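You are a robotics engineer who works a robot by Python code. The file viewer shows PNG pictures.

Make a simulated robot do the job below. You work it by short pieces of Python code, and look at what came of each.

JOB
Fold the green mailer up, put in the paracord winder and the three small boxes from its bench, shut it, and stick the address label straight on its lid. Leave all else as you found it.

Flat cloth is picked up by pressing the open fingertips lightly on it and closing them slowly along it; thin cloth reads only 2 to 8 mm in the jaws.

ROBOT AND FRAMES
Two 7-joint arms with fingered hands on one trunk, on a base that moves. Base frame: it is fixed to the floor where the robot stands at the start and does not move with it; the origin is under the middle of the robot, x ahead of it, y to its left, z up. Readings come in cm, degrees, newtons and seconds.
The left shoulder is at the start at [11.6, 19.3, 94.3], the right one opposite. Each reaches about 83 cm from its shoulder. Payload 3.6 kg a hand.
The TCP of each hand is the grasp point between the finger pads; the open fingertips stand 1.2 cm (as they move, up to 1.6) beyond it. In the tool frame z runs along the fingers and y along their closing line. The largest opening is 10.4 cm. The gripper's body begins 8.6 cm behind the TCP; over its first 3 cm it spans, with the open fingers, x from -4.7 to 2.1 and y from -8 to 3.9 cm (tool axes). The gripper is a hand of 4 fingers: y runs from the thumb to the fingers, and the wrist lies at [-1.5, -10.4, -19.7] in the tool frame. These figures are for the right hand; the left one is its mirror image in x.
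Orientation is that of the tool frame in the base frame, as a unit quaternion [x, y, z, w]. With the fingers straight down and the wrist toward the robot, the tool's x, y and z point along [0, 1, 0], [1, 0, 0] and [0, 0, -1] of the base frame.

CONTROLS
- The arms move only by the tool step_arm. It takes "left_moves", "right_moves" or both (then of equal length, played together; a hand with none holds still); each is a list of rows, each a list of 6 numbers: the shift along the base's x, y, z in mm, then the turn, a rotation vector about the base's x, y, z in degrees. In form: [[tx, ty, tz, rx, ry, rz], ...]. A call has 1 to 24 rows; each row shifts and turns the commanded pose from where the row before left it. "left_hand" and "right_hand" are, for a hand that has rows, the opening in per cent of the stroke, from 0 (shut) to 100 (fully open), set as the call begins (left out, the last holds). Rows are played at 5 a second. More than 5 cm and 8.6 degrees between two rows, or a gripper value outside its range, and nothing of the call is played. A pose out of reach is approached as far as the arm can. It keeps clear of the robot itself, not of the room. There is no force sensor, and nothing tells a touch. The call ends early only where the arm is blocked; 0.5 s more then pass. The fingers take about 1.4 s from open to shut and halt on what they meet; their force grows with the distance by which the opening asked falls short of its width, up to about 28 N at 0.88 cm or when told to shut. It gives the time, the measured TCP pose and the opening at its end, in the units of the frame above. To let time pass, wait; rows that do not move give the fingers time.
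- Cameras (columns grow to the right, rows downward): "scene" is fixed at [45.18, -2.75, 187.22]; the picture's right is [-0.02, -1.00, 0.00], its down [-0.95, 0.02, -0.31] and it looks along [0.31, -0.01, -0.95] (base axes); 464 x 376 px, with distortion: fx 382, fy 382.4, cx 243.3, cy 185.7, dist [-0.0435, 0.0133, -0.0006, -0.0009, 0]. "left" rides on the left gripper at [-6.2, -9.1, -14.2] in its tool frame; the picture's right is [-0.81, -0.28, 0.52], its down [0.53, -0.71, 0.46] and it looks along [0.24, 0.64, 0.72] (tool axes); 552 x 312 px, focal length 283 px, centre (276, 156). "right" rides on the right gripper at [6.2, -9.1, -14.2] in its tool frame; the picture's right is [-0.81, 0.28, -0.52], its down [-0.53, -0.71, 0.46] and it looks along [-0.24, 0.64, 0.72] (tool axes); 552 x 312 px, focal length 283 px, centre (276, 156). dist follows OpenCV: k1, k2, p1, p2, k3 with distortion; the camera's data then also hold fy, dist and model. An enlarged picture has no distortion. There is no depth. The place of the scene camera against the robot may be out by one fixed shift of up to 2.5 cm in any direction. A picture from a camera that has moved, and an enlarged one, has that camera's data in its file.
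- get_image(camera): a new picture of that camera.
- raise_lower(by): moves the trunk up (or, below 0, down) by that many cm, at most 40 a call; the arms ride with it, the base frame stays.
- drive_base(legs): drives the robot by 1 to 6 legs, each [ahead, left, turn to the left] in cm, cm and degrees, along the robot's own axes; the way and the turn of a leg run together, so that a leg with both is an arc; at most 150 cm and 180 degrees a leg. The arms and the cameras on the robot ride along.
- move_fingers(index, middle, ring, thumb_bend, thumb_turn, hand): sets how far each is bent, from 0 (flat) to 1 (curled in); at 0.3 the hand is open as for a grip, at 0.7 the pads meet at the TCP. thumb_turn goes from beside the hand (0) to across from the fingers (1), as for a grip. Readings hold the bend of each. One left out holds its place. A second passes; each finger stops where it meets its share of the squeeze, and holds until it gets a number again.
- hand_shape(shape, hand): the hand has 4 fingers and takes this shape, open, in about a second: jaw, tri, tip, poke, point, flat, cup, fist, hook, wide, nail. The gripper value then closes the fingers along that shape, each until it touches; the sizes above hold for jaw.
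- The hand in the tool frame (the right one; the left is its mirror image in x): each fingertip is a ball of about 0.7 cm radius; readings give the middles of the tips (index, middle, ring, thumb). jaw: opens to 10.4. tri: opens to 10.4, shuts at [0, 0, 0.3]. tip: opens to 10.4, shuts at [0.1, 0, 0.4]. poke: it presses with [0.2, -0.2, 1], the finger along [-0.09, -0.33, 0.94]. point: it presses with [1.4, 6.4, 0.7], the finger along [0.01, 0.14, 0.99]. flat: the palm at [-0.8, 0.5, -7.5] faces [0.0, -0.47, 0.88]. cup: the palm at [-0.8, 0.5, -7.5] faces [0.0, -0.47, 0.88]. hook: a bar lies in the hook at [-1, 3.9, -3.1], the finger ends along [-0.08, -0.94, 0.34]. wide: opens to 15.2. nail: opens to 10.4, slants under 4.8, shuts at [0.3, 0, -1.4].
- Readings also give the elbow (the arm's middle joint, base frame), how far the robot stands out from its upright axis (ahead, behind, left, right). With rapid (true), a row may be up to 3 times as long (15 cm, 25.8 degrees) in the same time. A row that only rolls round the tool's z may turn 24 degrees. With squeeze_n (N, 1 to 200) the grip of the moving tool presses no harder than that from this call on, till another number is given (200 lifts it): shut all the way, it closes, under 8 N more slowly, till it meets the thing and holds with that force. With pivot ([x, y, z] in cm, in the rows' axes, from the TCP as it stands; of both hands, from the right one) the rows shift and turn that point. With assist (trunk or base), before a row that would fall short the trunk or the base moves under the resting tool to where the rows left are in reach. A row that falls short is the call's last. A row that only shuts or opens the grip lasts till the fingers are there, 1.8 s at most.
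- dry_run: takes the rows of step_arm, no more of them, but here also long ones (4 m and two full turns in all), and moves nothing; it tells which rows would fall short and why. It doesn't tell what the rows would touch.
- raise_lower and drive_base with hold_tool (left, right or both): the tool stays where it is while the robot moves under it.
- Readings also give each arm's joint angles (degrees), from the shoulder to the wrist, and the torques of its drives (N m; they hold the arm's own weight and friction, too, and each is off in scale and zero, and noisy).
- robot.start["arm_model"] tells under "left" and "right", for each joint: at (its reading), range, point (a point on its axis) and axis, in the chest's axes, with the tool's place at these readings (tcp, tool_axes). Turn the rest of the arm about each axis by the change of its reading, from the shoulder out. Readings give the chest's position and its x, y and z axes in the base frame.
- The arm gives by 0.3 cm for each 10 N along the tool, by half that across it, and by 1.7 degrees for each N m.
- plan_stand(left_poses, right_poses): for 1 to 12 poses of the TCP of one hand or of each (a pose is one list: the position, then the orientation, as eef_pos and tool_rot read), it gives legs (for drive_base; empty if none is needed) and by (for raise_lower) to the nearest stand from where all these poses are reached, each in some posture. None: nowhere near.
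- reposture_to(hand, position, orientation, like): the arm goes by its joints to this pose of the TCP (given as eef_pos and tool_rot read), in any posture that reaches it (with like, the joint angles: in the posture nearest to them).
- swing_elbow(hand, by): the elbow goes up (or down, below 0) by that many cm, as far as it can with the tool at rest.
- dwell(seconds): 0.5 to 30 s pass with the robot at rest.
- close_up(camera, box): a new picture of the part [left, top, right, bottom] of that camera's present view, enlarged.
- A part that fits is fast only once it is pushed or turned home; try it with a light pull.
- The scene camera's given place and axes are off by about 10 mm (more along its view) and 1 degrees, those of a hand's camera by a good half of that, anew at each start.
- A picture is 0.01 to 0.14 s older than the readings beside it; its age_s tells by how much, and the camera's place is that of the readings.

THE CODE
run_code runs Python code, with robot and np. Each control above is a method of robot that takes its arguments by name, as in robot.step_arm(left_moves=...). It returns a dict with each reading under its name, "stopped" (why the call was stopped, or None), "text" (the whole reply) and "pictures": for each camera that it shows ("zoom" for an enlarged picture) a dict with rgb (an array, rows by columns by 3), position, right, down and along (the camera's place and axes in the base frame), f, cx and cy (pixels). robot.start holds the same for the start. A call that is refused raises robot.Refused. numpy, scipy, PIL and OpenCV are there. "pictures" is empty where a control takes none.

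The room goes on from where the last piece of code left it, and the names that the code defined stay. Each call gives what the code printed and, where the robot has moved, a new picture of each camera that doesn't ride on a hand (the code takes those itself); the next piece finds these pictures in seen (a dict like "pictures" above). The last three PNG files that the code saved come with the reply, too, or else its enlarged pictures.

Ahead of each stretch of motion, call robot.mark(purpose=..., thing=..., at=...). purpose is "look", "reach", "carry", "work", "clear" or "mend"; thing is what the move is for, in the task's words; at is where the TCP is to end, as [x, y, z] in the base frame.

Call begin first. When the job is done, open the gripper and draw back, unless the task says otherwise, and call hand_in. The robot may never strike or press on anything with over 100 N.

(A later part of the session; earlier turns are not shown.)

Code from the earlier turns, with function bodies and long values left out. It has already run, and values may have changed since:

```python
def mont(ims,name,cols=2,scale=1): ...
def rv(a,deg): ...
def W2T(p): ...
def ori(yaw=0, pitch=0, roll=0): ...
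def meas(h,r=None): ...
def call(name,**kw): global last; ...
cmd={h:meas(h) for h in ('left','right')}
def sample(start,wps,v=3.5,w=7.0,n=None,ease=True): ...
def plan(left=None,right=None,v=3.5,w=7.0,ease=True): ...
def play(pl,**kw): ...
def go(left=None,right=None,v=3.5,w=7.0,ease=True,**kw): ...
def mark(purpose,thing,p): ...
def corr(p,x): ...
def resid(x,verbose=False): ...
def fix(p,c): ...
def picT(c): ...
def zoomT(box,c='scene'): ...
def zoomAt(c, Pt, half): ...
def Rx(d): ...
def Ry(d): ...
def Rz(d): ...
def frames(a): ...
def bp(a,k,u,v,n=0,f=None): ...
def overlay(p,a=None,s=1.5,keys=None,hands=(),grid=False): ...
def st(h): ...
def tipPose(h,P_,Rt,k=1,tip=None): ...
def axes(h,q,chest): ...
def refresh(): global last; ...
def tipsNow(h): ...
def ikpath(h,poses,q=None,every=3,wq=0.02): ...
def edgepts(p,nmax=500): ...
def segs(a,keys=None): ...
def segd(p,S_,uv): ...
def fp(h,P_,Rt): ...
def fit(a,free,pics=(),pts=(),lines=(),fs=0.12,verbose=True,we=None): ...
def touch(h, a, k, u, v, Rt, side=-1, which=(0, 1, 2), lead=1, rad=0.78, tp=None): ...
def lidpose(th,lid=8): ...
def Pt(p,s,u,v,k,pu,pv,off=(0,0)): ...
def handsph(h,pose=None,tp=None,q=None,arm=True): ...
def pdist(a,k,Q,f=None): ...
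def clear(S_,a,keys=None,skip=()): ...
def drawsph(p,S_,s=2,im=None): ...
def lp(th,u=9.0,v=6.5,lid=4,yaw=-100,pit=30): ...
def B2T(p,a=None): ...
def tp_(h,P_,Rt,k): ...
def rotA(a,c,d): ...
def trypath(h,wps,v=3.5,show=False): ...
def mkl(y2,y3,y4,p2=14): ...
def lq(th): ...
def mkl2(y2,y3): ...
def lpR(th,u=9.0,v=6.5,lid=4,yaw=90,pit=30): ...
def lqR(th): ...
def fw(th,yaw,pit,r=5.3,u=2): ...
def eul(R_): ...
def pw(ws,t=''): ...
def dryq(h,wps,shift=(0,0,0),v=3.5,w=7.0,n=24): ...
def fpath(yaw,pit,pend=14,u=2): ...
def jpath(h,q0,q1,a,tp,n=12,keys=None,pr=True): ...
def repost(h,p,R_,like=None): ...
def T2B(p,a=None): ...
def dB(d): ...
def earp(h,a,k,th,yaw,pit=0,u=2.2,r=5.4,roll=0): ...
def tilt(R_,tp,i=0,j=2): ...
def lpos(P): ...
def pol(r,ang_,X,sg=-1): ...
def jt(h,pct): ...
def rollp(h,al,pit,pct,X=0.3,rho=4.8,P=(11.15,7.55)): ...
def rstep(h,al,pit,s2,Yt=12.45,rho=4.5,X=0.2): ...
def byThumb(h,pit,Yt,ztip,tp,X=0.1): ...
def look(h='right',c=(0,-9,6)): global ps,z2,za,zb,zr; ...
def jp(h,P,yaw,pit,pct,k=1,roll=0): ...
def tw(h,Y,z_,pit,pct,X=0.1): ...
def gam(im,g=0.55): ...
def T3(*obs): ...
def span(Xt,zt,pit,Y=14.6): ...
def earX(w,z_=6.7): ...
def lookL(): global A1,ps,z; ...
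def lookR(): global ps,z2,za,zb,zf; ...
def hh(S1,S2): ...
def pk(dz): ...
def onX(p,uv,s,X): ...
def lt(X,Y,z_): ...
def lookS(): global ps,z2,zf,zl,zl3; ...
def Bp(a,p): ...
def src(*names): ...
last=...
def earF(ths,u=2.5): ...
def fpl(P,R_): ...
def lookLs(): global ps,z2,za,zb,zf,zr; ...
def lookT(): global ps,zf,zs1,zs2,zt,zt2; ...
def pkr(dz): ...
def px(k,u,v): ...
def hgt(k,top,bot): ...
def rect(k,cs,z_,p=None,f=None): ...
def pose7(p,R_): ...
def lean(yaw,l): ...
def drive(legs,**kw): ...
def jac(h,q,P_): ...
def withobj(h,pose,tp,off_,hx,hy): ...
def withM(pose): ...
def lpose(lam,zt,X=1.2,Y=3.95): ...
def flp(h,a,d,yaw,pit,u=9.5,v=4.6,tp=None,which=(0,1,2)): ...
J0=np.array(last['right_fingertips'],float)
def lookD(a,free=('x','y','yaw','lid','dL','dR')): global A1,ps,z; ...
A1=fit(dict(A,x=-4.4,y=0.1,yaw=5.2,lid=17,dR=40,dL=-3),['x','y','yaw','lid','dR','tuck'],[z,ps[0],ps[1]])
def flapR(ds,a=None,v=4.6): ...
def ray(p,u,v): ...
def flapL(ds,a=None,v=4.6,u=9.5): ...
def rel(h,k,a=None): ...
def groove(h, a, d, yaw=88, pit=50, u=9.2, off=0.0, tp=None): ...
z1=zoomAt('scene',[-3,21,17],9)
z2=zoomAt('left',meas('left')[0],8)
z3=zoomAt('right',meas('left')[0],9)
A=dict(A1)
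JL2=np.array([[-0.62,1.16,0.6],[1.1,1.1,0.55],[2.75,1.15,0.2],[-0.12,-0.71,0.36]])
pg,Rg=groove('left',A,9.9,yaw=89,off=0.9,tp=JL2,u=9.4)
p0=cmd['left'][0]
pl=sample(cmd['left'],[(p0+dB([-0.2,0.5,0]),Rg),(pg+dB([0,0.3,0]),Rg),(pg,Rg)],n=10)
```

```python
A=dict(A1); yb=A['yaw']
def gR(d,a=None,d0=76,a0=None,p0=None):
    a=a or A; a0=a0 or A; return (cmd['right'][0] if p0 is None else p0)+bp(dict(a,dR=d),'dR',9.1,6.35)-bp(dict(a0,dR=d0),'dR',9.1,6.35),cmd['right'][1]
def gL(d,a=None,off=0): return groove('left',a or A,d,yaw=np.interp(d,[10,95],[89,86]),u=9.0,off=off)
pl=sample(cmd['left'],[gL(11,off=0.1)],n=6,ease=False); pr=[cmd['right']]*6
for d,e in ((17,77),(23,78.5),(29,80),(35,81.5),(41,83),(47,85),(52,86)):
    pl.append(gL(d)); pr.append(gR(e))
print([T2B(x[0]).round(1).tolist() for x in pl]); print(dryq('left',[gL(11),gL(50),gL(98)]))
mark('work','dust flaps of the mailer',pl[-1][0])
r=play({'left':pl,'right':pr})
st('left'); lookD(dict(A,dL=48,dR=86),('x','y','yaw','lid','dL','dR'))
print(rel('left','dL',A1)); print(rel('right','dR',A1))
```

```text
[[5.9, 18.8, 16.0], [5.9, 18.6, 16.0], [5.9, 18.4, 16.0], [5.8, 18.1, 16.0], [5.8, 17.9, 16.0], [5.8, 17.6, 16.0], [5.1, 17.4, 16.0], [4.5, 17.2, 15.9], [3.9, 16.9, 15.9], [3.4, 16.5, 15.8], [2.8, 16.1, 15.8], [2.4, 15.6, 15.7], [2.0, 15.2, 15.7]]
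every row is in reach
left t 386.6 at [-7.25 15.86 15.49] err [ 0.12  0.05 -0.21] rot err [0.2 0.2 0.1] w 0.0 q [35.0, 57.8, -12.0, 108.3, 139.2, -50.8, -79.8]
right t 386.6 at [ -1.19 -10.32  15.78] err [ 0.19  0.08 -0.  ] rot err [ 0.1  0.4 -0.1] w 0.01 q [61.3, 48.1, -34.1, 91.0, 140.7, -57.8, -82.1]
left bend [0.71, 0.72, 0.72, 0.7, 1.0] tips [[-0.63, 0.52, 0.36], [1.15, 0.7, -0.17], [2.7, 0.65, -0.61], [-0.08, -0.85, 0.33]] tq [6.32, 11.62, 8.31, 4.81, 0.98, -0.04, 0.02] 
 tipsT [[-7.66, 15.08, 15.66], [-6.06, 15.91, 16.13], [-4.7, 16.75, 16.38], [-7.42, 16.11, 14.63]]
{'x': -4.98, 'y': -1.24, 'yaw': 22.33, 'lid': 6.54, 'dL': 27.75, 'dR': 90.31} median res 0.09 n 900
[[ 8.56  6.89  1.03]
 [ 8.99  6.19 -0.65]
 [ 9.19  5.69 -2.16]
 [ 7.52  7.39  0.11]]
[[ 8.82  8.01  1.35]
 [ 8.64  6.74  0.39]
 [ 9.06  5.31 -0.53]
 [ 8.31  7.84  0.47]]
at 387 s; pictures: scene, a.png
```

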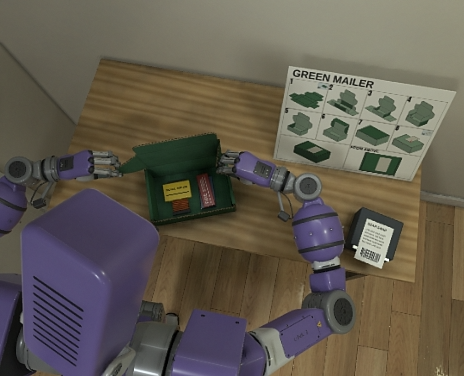

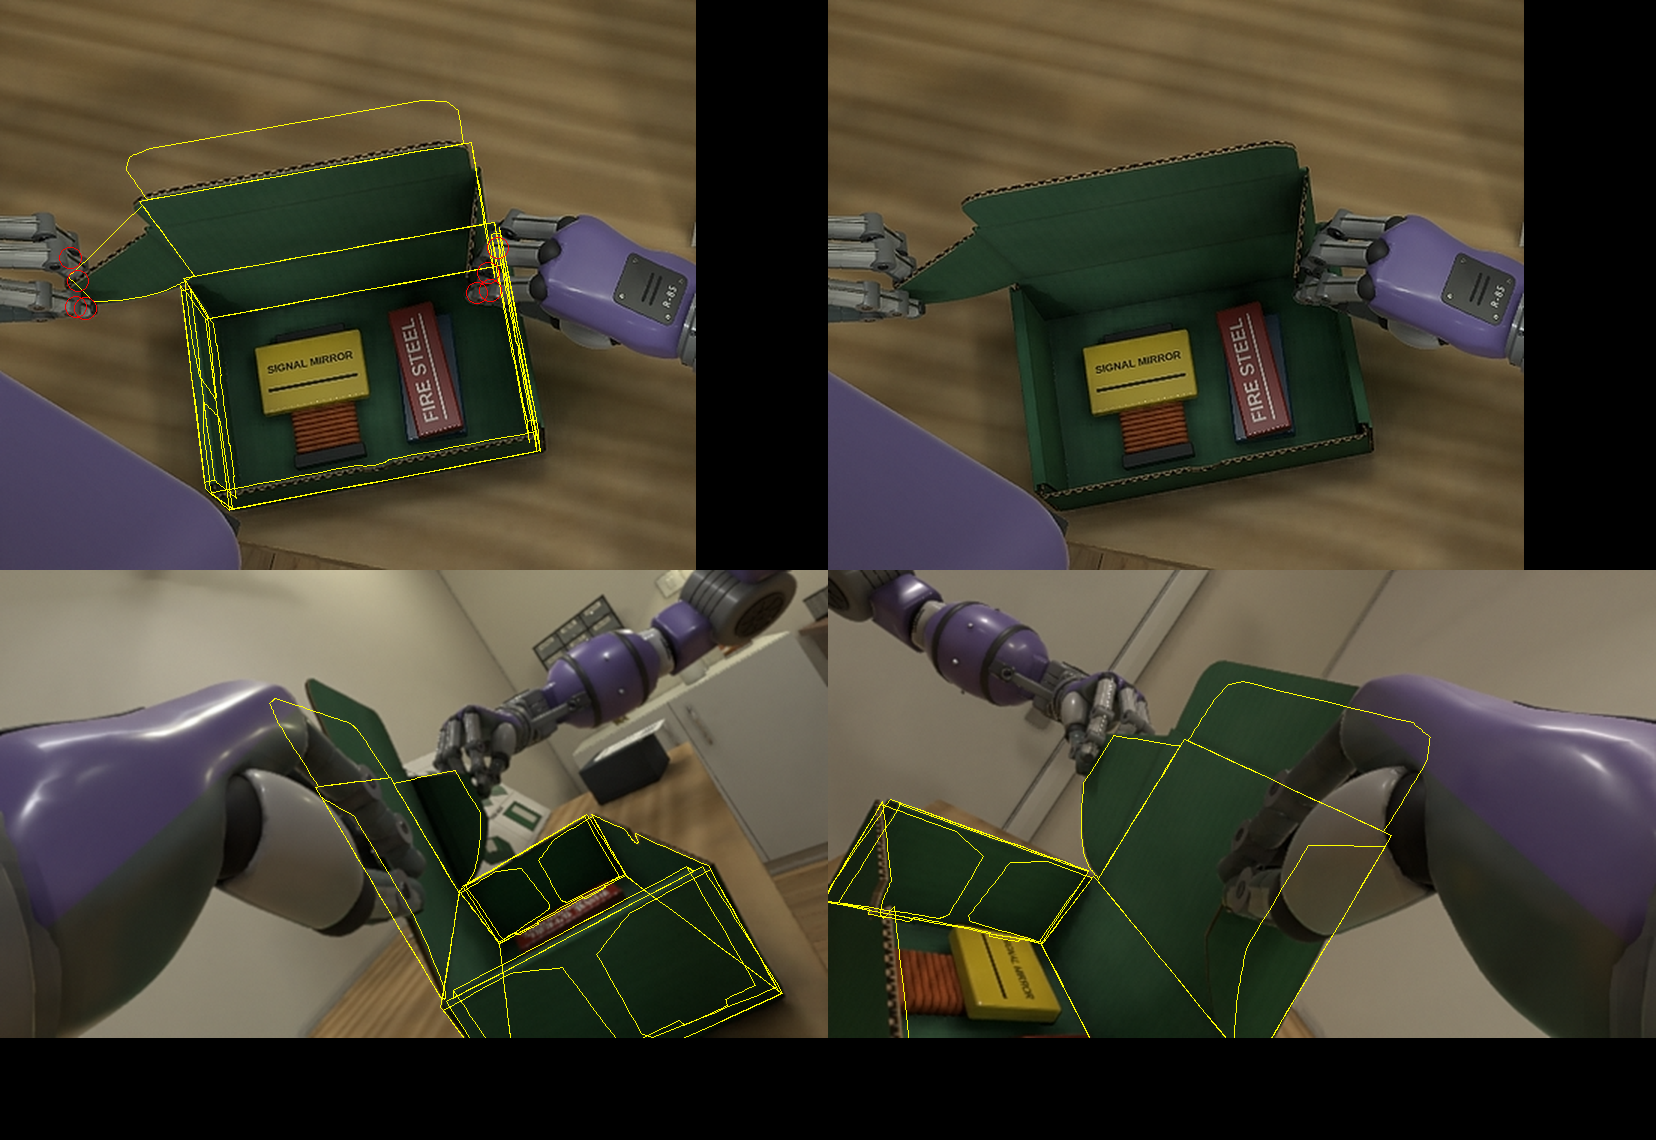

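```python
lookD(dict(A1,lid=14,dL=14,dR=104),('x','y','yaw','lid','dL','dR'))
print(rel('left','dL',A1)); print(rel('right','dR',A1)); st('left'); st('right')
```

```text
{'x': -4.97, 'y': -1.32, 'yaw': 22.36, 'lid': 14.8, 'dL': 19.76, 'dR': 96.38} median res 0.08 n 900
[[ 9.06  6.31  0.73]
 [ 9.22  5.83 -1.06]
 [ 9.19  5.54 -2.65]
 [ 7.95  6.98  0.04]]
[[ 9.88  6.76  0.72]
 [ 9.51  5.44 -0.1 ]
 [ 9.72  3.87 -0.87]
 [ 9.35  6.57 -0.14]]
left bend [0.71, 0.72, 0.72, 0.7, 1.0] tips [[-0.63, 0.52, 0.36], [1.15, 0.7, -0.17], [2.7, 0.65, -0.61], [-0.08, -0.85, 0.33]] tq [6.32, 11.62, 8.31, 4.81, 0.98, -0.04, 0.02] 
 tipsT [[-7.66, 15.08, 15.66], [-6.06, 15.91, 16.13], [-4.7, 16.75, 16.38], [-7.42, 16.11, 14.63]]
right bend [0.71, 0.72, 0.71, 0.71, 1.0] tips [[0.57, 0.33, 0.39], [-1.02, 0.12, 0.35], [-2.71, 0.46, 0.02], [-0.05, -0.47, 0.18]] tq [8.59, 6.31, 7.9, 4.52, 1.06, 0.04, 0.07] 
 tipsT [[-1.67, -9.73, 15.8], [-0.13, -10.14, 15.65], [1.53, -10.46, 16.11], [-1.17, -10.48, 15.3]]
at 387 s; pictures: a.png
```

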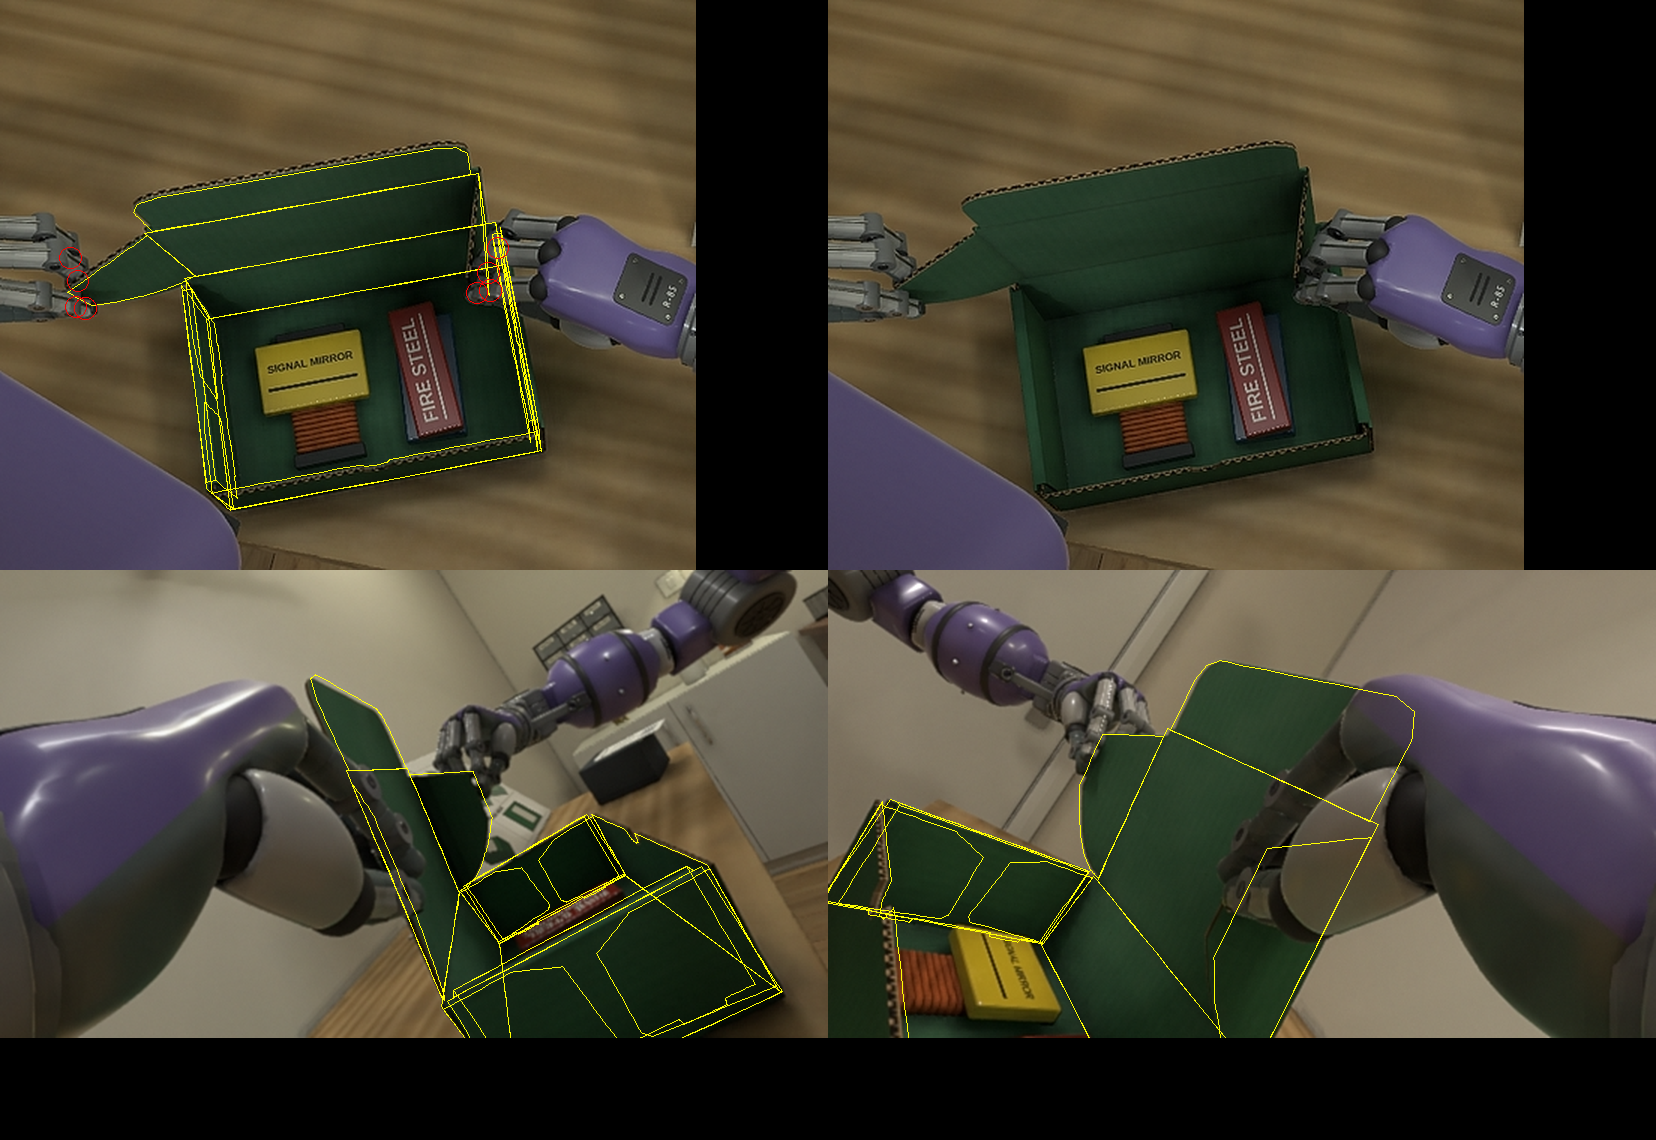

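```python
A=dict(A1,dR=106)
Pc=B2T([7.5,11.2,7.6])
z1=zoomAt('scene',Pc,6); z2=zoomAt('left',Pc,4); z3=zoomAt('right',Pc,5); z4=zoomAt('left',B2T([7.5,-11.2,7.6]),5)
mont([gam(overlay(q,None,1.5)) for q in (z1,z2,z3,z4)],'a.png')
mont([gam(overlay(q,A,1.5,keys=['dL','dR','sL','sR','oL','lid'])) for q in (z1,z2,z3,z4)],'b.png')
```

```text
at 387 s; pictures: a.png, b.png
```

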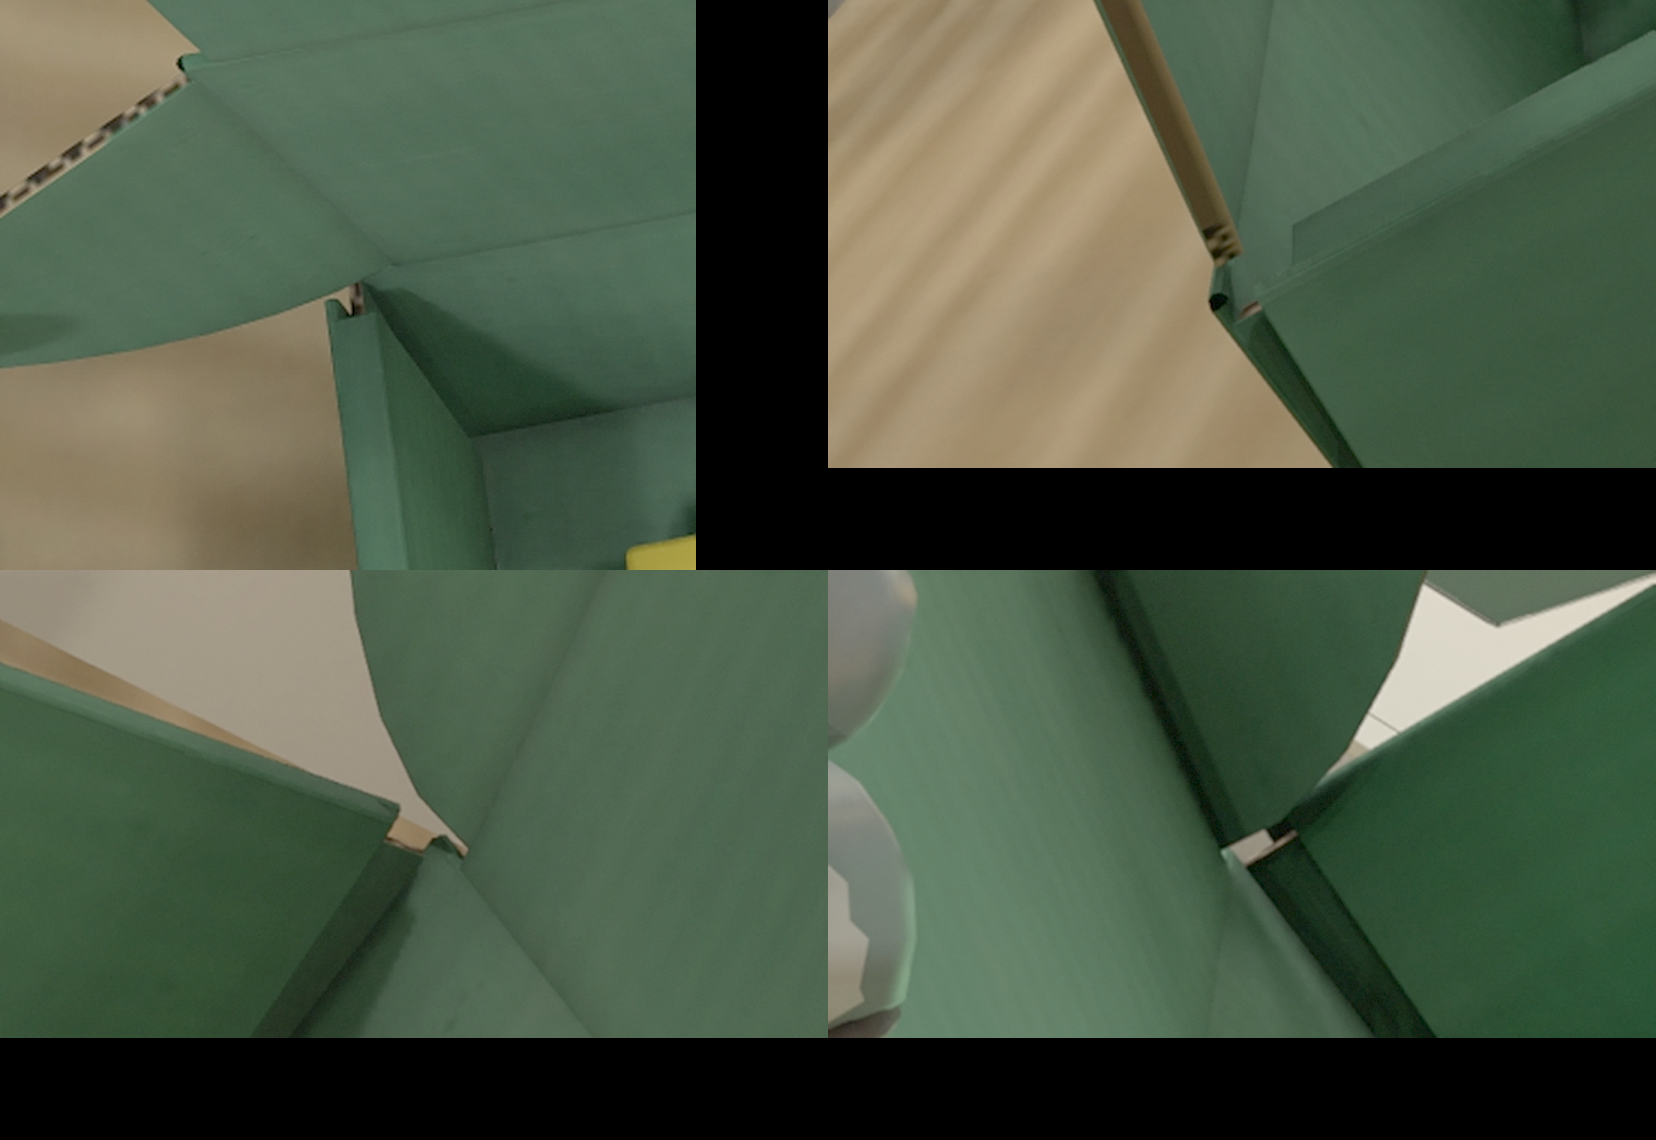

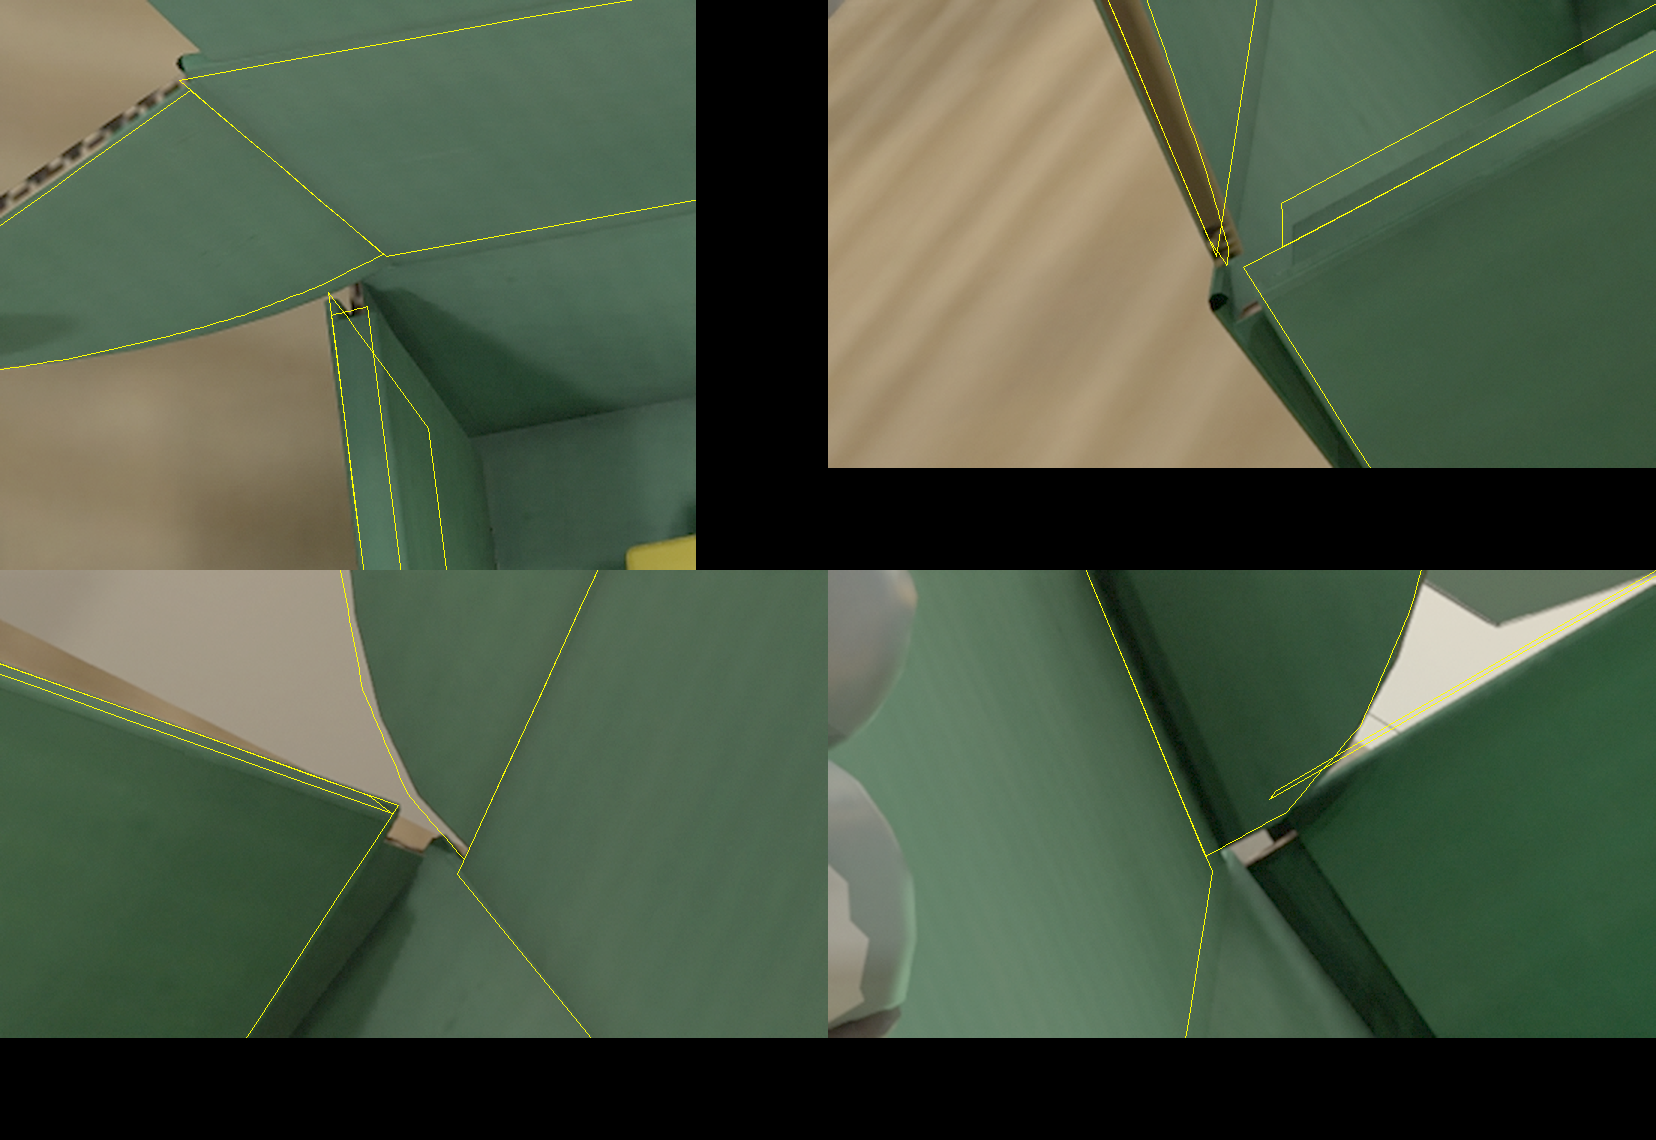

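```python
def edgeL(d,a,d0,a0=None,p0=None): return (cmd['left'][0] if p0 is None else p0)+bp(dict(a,dL=d),'dL',9.1,6.35)-bp(dict(a0 or a,dL=d0),'dL',9.1,6.35)
Rl=cmd['left'][1]
wl=[(edgeL(d,dict(A,lid=np.interp(d,[20,52],[14.8,12.5])),19.8,A),rv([0,0,1],(d-20)*0.12)@Rl,0.7) for d in (28,36,44,52)]
print([T2B(x[0]).round(1).tolist() for x in wl],dryq('left',wl))
mark('work','left dust flap of the mailer',wl[-1][0])
r=go(left=wl)
lookD(dict(A,dL=45,dR=106,lid=14),('x','y','yaw','lid','dL','dR'))
print(rel('left','dL',A1)); print(rel('right','dR',A1))
```

```text
[[3.5, 16.4, 15.6], [2.9, 15.9, 15.5], [2.3, 15.3, 15.5], [1.8, 14.7, 15.5]] every row is in reach
left t 388.3 at [-8.8  12.93 15.33] err [ 0.09 -0.02 -0.13] rot err [-0.1  0.1 -0.1] w 0.09 q [29.4, 58.1, -11.5, 117.0, 135.6, -40.2, -77.6]
{'x': -4.8, 'y': -4.39, 'yaw': 28.25, 'lid': 14.46, 'dL': 19.18, 'dR': 115.33} median res 0.078 n 900
[[ 9.03  6.67  0.42]
 [ 9.18  5.42 -0.9 ]
 [ 9.12  5.03 -2.49]
 [ 7.72  7.25 -0.22]]
[[9.77 7.58 1.2 ]
 [9.54 5.98 0.59]
 [9.66 4.4  0.31]
 [9.25 7.19 0.39]]
at 388 s; pictures: scene, a.png
```

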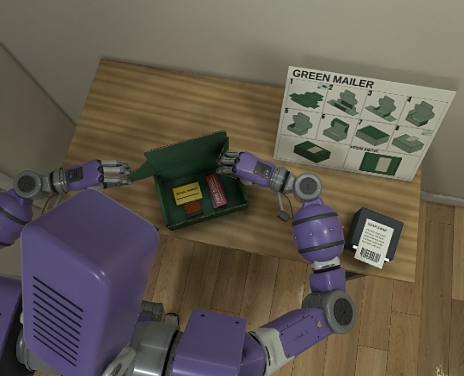

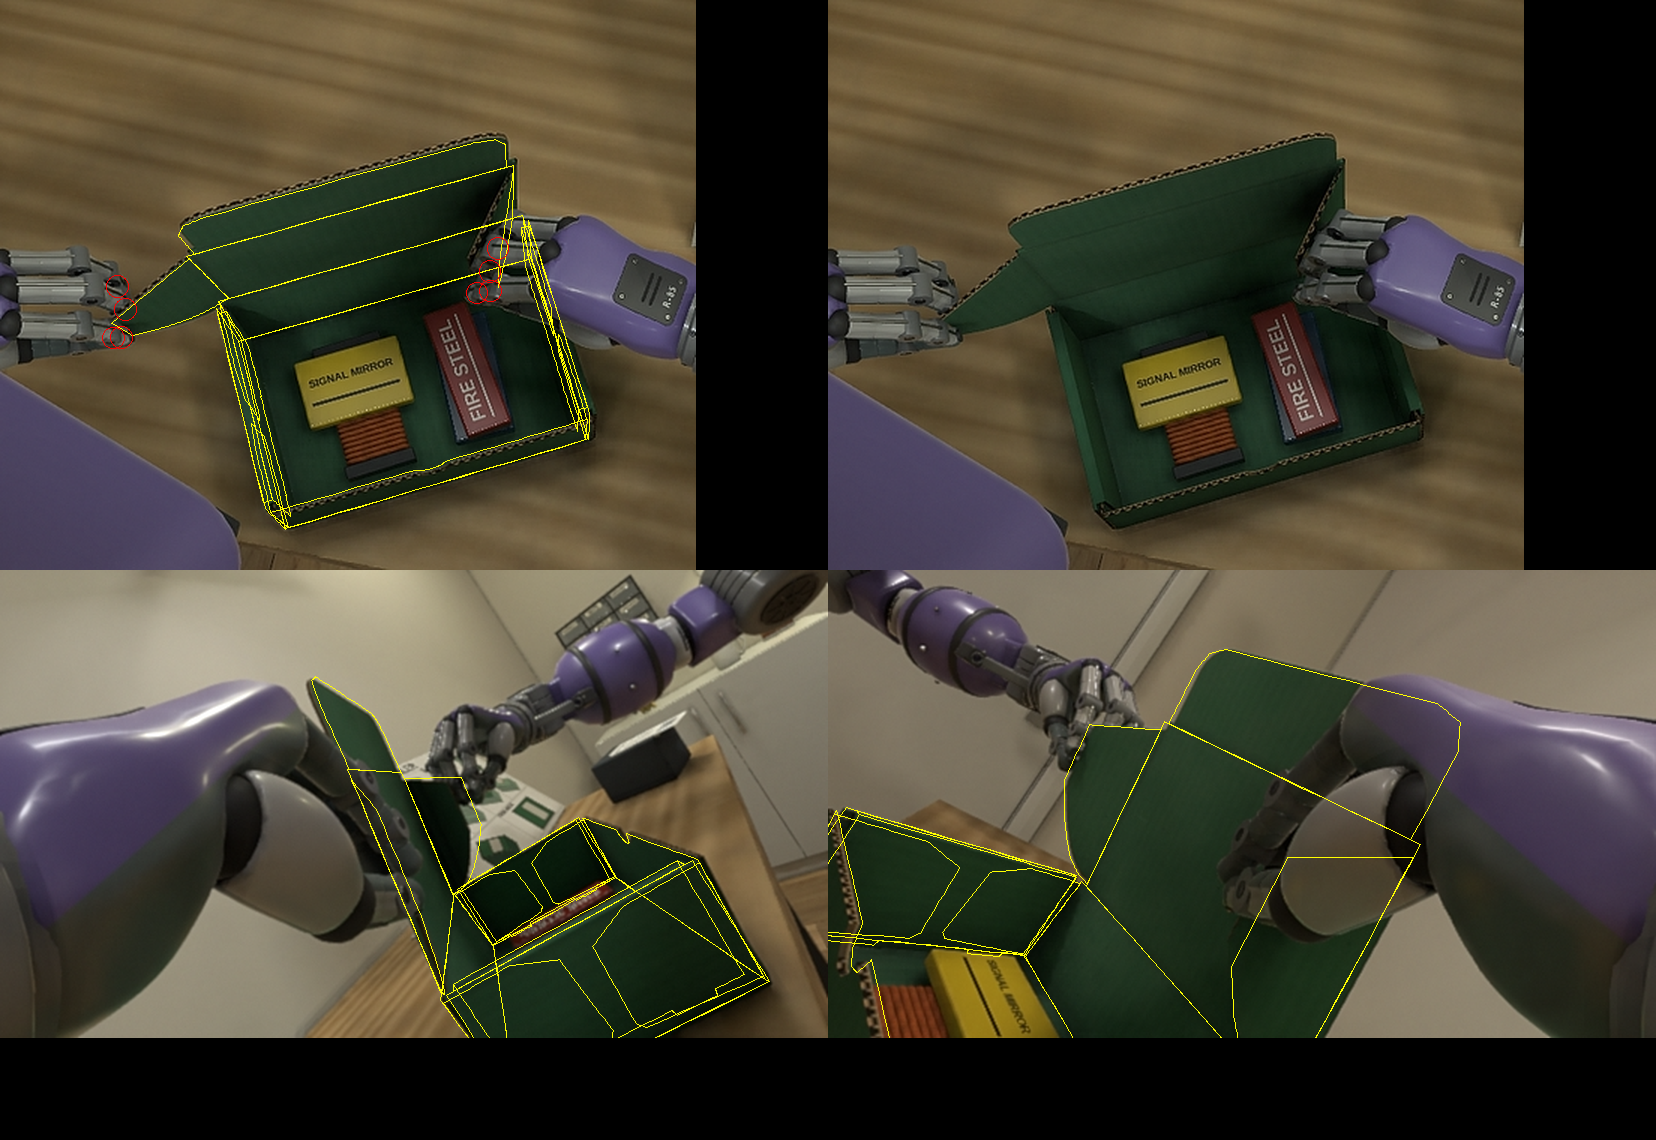

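```python
lookD(dict(A1,dR=130),('x','y','yaw','lid','dL','dR'))
A=dict(A1)
print(rel('left','dL')); print(rel('right','dR'))
def stick(h,a0,a1,k,u,v,dyaw,p0=None):
    # hand carried with a point of panel k, turned by dyaw about the vertical through it
    p,R_=p0 or cmd[h]; E0=bp(a0,k,u,v); E1=bp(a1,k,u,v); Q=rv([0,0,1],dyaw)
    return E1+Q@(p-E0),Q@R_
for dl,dy in ((35,16),(50,31),(60,41),(75,52)):
    a1=dict(A,dL=dl); w=stick('left',A,a1,'dL',9,6.0,dy); print(dl,w[0].round(1),dryq('left',[w]))
print(last['robot x, y, heading'], W2T(np.array(last['chest position'])))
```

```text
{'x': -4.78, 'y': -4.43, 'yaw': 28.29, 'lid': 14.43, 'dL': 18.67, 'dR': 122.16} median res 0.077 n 892
[[ 9.02  6.7   0.45]
 [ 9.18  5.46 -0.88]
 [ 9.12  5.08 -2.48]
 [ 7.72  7.28 -0.19]]
[[ 9.76  7.69  0.32]
 [ 9.54  6.03 -0.09]
 [ 9.66  4.43 -0.19]
 [ 9.25  7.21 -0.43]]
35 [-10.1  11.4  15.2] every row is in reach
50 [-10.7   9.7  15. ] every row is in reach
60 [-10.9   8.5  14.9] left hand would fall short: row 6, 7 (row 6: joint 4 at its end (1 is at the shoulder); short by 0.6 cm and 4.0 degrees; the last pose is in reach with the trunk moved by 5.0 cm; with assist the robot looks for a place from which the rows are in reach)
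75 [-10.8   6.7  14.8] left hand would fall short: row 7, 8, 9 (row 7: joint 4 at its end (1 is at the shoulder); short by 0.8 cm and 6.0 degrees; the last pose is in reach with the trunk moved by 5.0 cm; with assist the robot looks for a place from which the rows are in reach)
[32.17, 23.45, -12.3] [-46.59  -0.02  36.66]
at 388 s; pictures: scene, a.png
```

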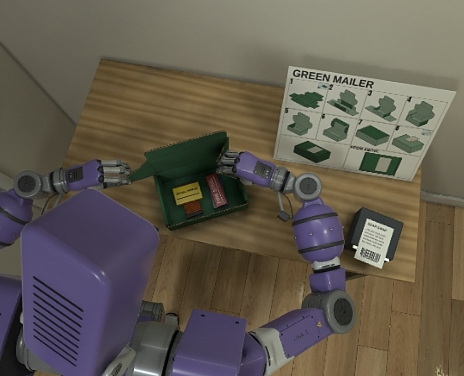

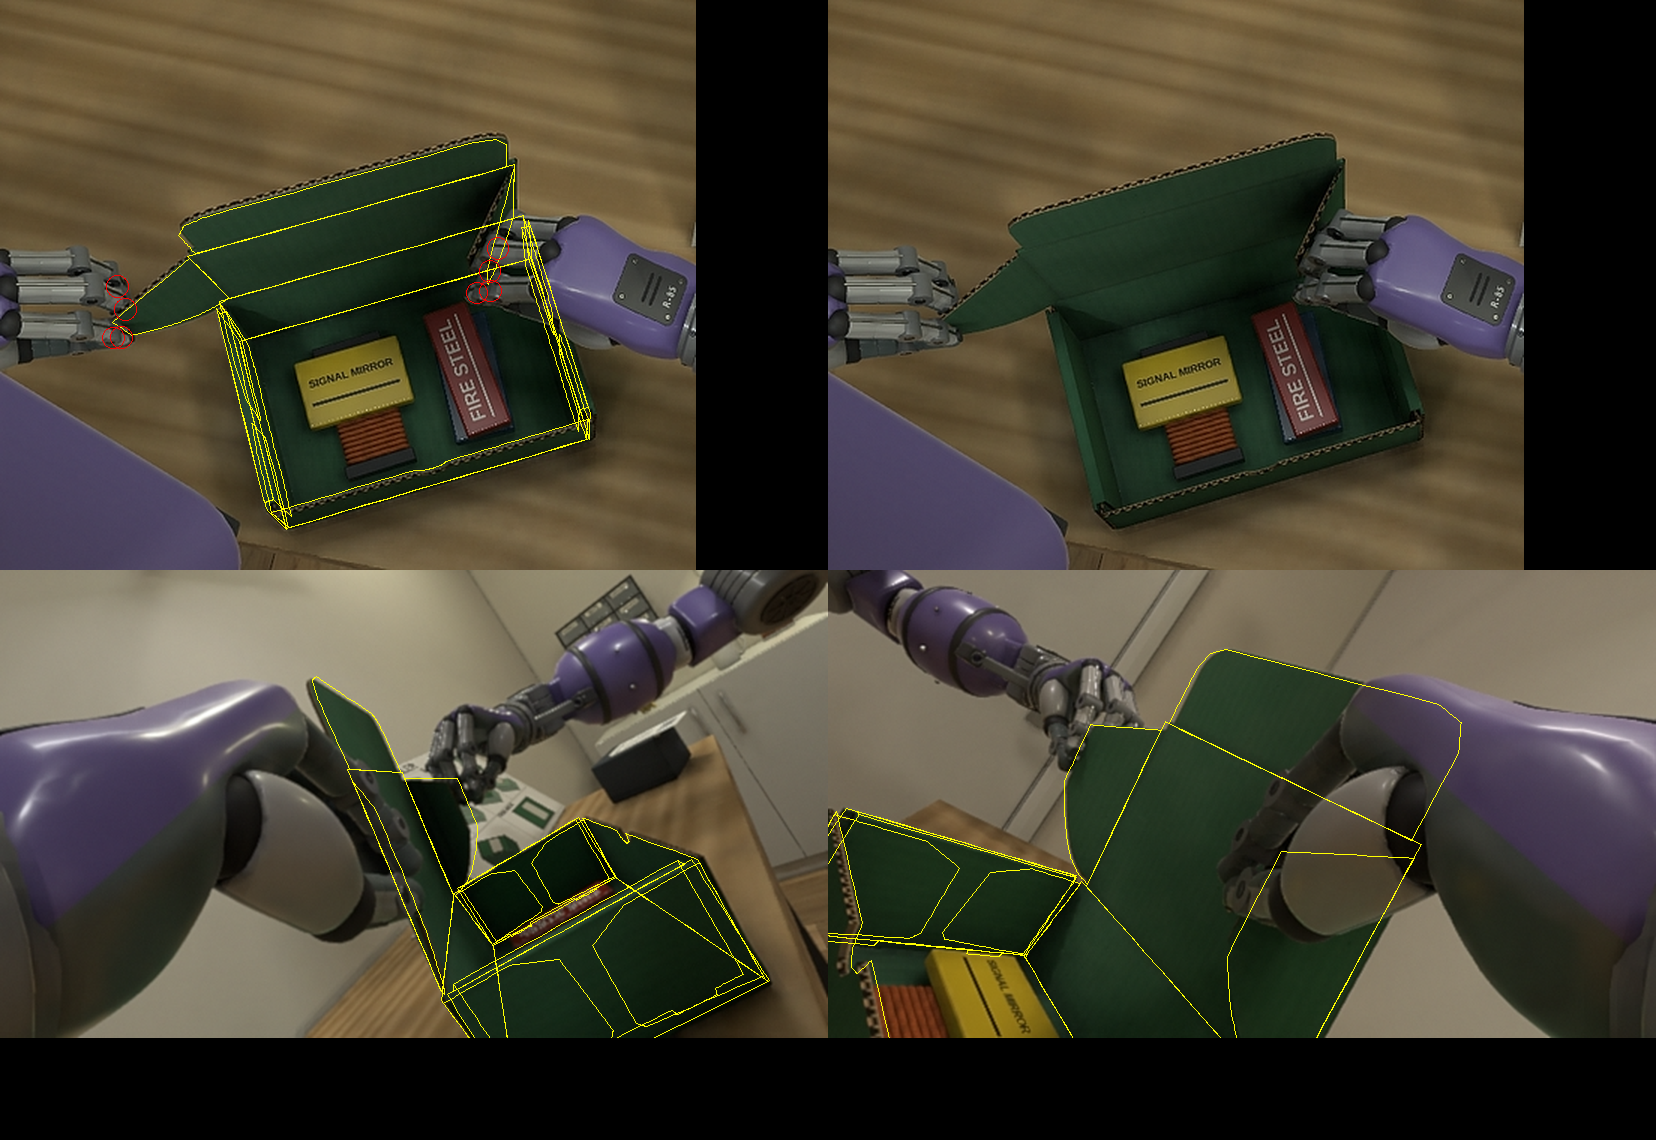

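```python
A=dict(A,dR=132)
pl=[];pr=[]
for dl,dy,dr in ((20,4,131),(24,10,129),(29,16,126),(34,21,122),(39,25,119),(44,29,116),(48,32,114),(50,33,113)):
    pl.append(stick('left',A,dict(A,dL=dl),'dL',9,6.0,dy)); pr.append(stick('right',A,dict(A,dR=dr),'dR',9.6,4.6,0))
print(dryq('left',pl),dryq('right',pr))
mark('work','left dust flap of the mailer',pl[-1][0])
r=play({'left':pl,'right':pr})
lookD(dict(A,dL=48,dR=113),('x','y','yaw','lid','dL'))
print(rel('left','dL',A1)); print(rel('right','dR',A1))
```

```text
every row is in reach every row is in reach
left t 390.4 at [-10.49   9.65  14.71] err [ 0.26  0.02 -0.31] rot err [ 0.  -0.1 -0.1] w 0.08 q [30.5, 70.1, -40.1, 144.0, 136.5, 27.7, -87.2]
right t 390.4 at [ -1.44 -11.73  15.71] err [0.05 0.19 0.06] rot err [ 0.1  0.4 -0.1] w 0.01 q [60.4, 49.1, -32.6, 90.0, 141.7, -59.9, -82.9]
{'x': -4.43, 'y': -6.39, 'yaw': 36.81, 'lid': 13.87, 'dL': 19.2} median res 0.074 n 819
[[ 8.3   5.71  0.43]
 [ 8.44  5.2  -1.17]
 [ 8.53  5.43 -2.8 ]
 [ 7.15  6.64  0.31]]
[[9.81 8.91 1.86]
 [9.62 7.45 0.96]
 [9.74 5.97 0.35]
 [9.31 8.67 0.98]]
at 391 s; pictures: scene, a.png
```

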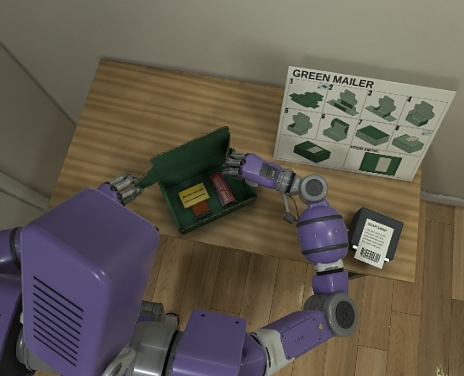

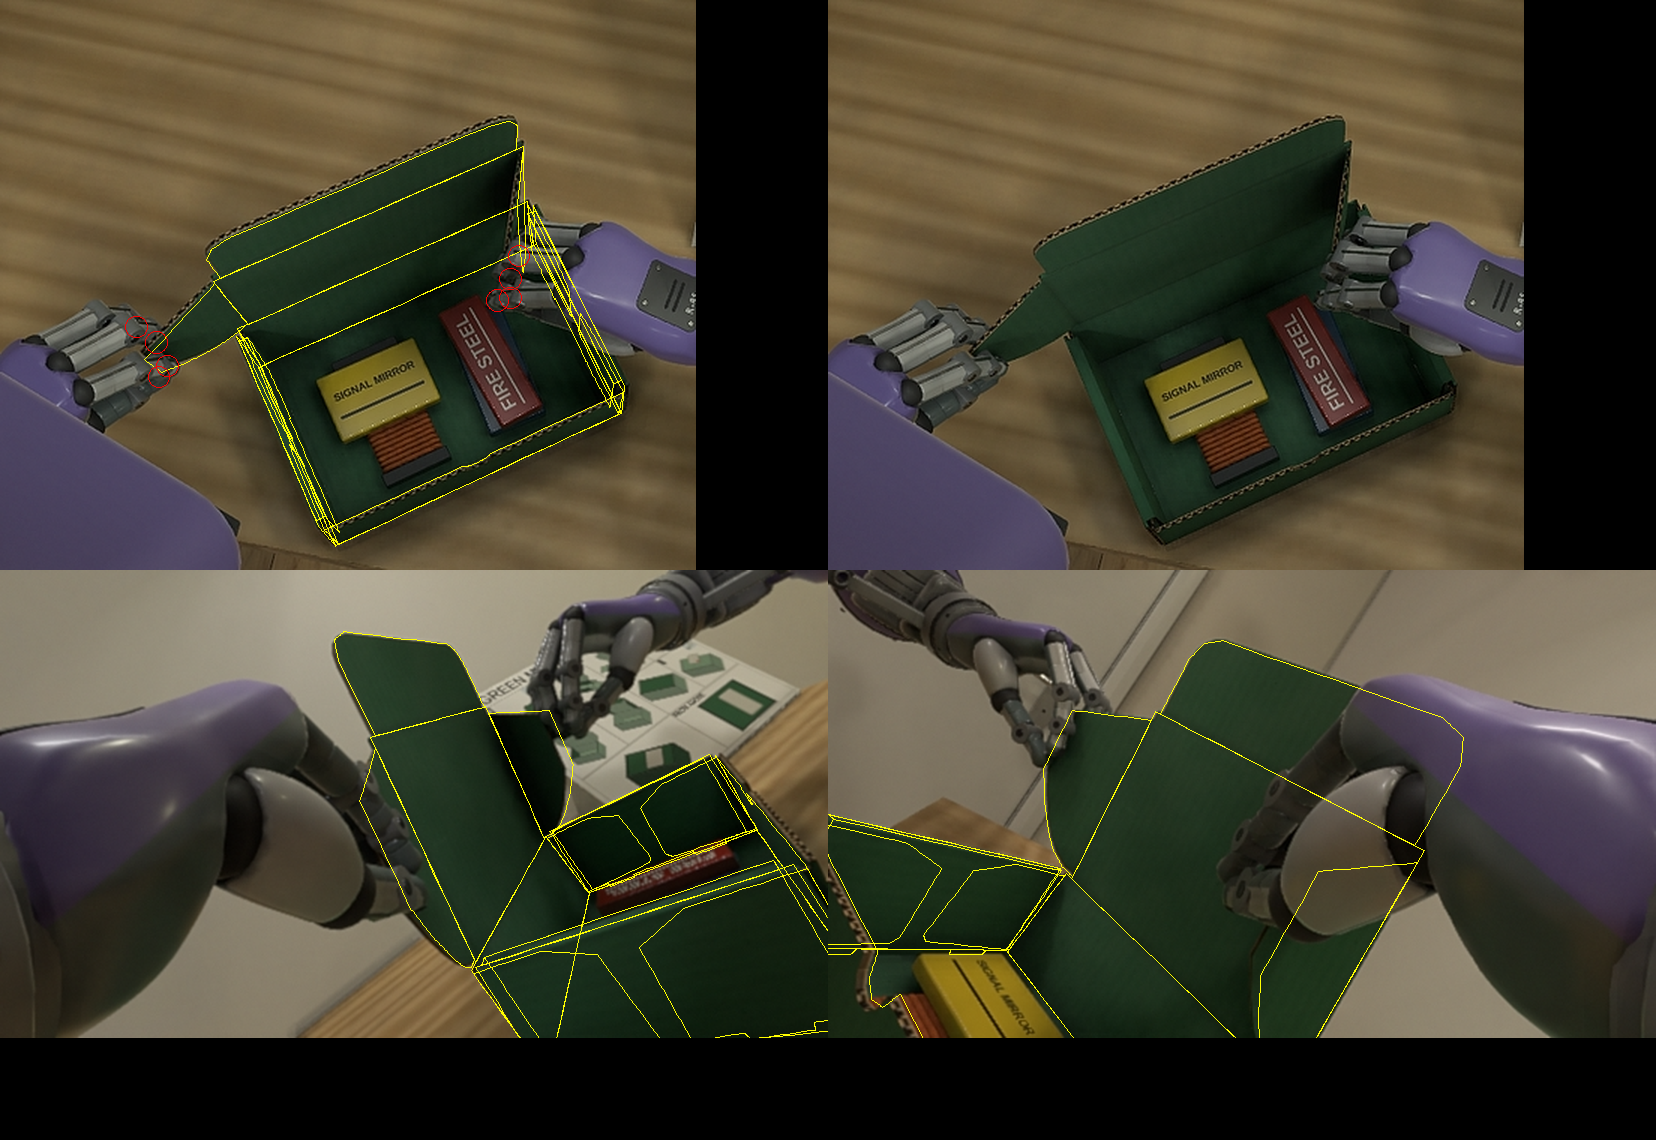

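```python
A=dict(A1,dR=122); yb=A['yaw']
JLn=np.array(last['left_fingertips']); print(JLn, last['left_bend'])
a2=dict(A,lid=6,dL=10,dR=72)
Rr=ori(yb-3,64)
pS,_=touch('right',a2,'lid',9.1,9.3,Rr,side=1,lead=0,tp=J0); print('stop',T2B(pS))
wr=[(B2T([-2.4,-4.4,15.9]),ori(yb+43,53),2.2),(B2T([-1.0,2.5,16.3]),ori(yb+22,59)),(B2T([3.0,7.8,16.6]),ori(yb+2,63)),(pS,Rr,1.6)]
def flapL(ds,a=None,v=5.0,u=9.3): return [flp('left',a or A,d,np.interp(d,[10,100],[98,92]),52,tp=JLn,v=v,u=u)+(1.2,) for d in ds]
pl0=flapL([-2],a2)[0]; print(T2B(cmd['left'][0]),T2B(pl0[0]))
wl=[(B2T([3.6,18.0,15.0]),ori(yb-78,50),1.6),(B2T([5.5,19.3,15.5]),ori(yb-88,51)),(B2T([8.9,18.6,16.0]),pl0[1]),(pl0[0],pl0[1],1.6)]
print(dryq('right',wr)); print(dryq('left',wl+flapL((10,30,50,70,85,100),a2)))
PL=plan(left=wl,right=wr)
for i in range(len(PL['left'])):
    Sl=handsph('left',PL['left'][i],arm=False); Sr=handsph('right',PL['right'][i],arm=False); aa=a2 if i>2 else A
    print(i,T2B(PL['left'][i][0]).round(1),T2B(PL['right'][i][0]).round(1),clear(Sl,aa)[:1],clear(Sr,aa)[:2],hh(Sl,Sr))
for d in (10,40,70,100):
    w=flapL([d],a2)[0]; Sl=handsph('left',w[:2],arm=False); print(d,T2B(w[0]).round(1),clear(Sl,dict(a2,dL=d))[:2],clear(Sr,dict(a2,dL=d),['dL']),hh(Sl,Sr))
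```

```text
[[-0.44  0.66  0.25]
 [ 1.13  1.27  0.35]
 [ 2.73  1.33 -0.06]
 [-0.17 -0.8   0.32]] [0.71, 0.66, 0.67, 0.71, 1.0]
stop [ 6.54  8.55 16.28]
[ 4.55 16.61 15.02] [ 9.52 16.01 16.16]
every row is in reach
every row is in reach
0 [ 4.3 17.  15. ] [-1.6 -5.4 15.8] [(-0.1, 'dL', 'f0')] [(0.0, 'dR', 'f2'), (5.2, 'lid', 'f2')] (np.float64(20.2), 'f0', 'f0')
1 [ 3.8 17.7 15. ] [-2.2 -3.6 15.9] [(-0.1, 'dL', 'f1')] [(1.3, 'dR', 'f2'), (6.1, 'lid', 'f2')] (np.float64(19.3), 'f0', 'f0')
2 [ 4.1 18.3 15.1] [-1.8 -1.6 16.1] [(0.5, 'dL', 'f1')] [(2.6, 'dR', 'f2'), (5.9, 'lid', 'f2')] (np.float64(17.8), 'f0', 'f0')
3 [ 4.8 18.8 15.3] [-1.4  0.5 16.2] [(0.6, 'dL', 'f1')] [(7.1, 'lid', 'f2'), (7.5, 'F', 'thumb')] (np.float64(16.4), 'f0', 'f0')
4 [ 5.6 19.3 15.5] [-0.9  2.6 16.3] [(0.8, 'dL', 'f1')] [(6.9, 'lid', 'f2'), (7.5, 'F', 'thumb')] (np.float64(15.0), 'f0', 'f0')
5 [ 6.9 19.  15.7] [ 0.3  4.3 16.4] [(0.9, 'dL', 'f1')] [(5.9, 'lid', 'f2'), (7.1, 'tuck', 'f2')] (np.float64(13.2), 'f0', 'f0')
6 [ 8.2 18.7 15.9] [ 1.6  6.  16.5] [(1.0, 'dL', 'f0')] [(4.9, 'lid', 'f2'), (6.1, 'tuck', 'f1')] (np.float64(11.5), 'f0', 'f0')
7 [ 9.  18.2 16. ] [ 2.9  7.7 16.6] [(1.2, 'dL', 'f0')] [(3.8, 'lid', 'f0'), (4.3, 'dL', 'f0')] (np.float64(9.2), 'f0', 'f0')
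8 [ 9.2 17.3 16.1] [ 4.3  8.1 16.5] [(1.1, 'dL', 'f0')] [(2.3, 'lid', 'f0'), (2.9, 'dL', 'f0')] (np.float64(7.5), 'f0', 'f0')
9 [ 9.4 16.4 16.1] [ 5.8  8.4 16.3] [(1.2, 'dL', 'f0')] [(0.9, 'lid', 'f0'), (1.5, 'dL', 'f0')] (np.float64(6.0), 'f0', 'f0')
10 [ 9.5 16.  16.2] [ 6.5  8.6 16.3] [(1.2, 'dL', 'f0')] [(0.1, 'lid', 'f0'), (0.9, 'dL', 'f0')] (np.float64(5.2), 'f0', 'f0')
10 [ 8.5 16.1 16.1] [(0.2, 'dL', 'f0'), (4.0, 'lid', 'f1')] [(0.9, 'dL', 'f0')] (np.float64(4.9), 'f1', 'f0')
40 [ 5.8 15.6 16.1] [(0.2, 'dL', 'f0'), (3.3, 'lid', 'f1')] [(0.9, 'dL', 'f0')] (np.float64(3.8), 'f1', 'f0')
70 [ 3.1 14.  15.8] [(0.2, 'dL', 'f1'), (2.6, 'lid', 'f2')] [(0.9, 'dL', 'f0')] (np.float64(2.4), 'f1', 'f0')
100 [ 1.  11.6 15.5] [(0.2, 'dL', 'f2'), (3.3, 'lid', 'f2')] [(-0.5, 'dL', 'thumb')] (np.float64(-0.1), 'f0', 'thumb')
at 391 s; pictures: scene
```

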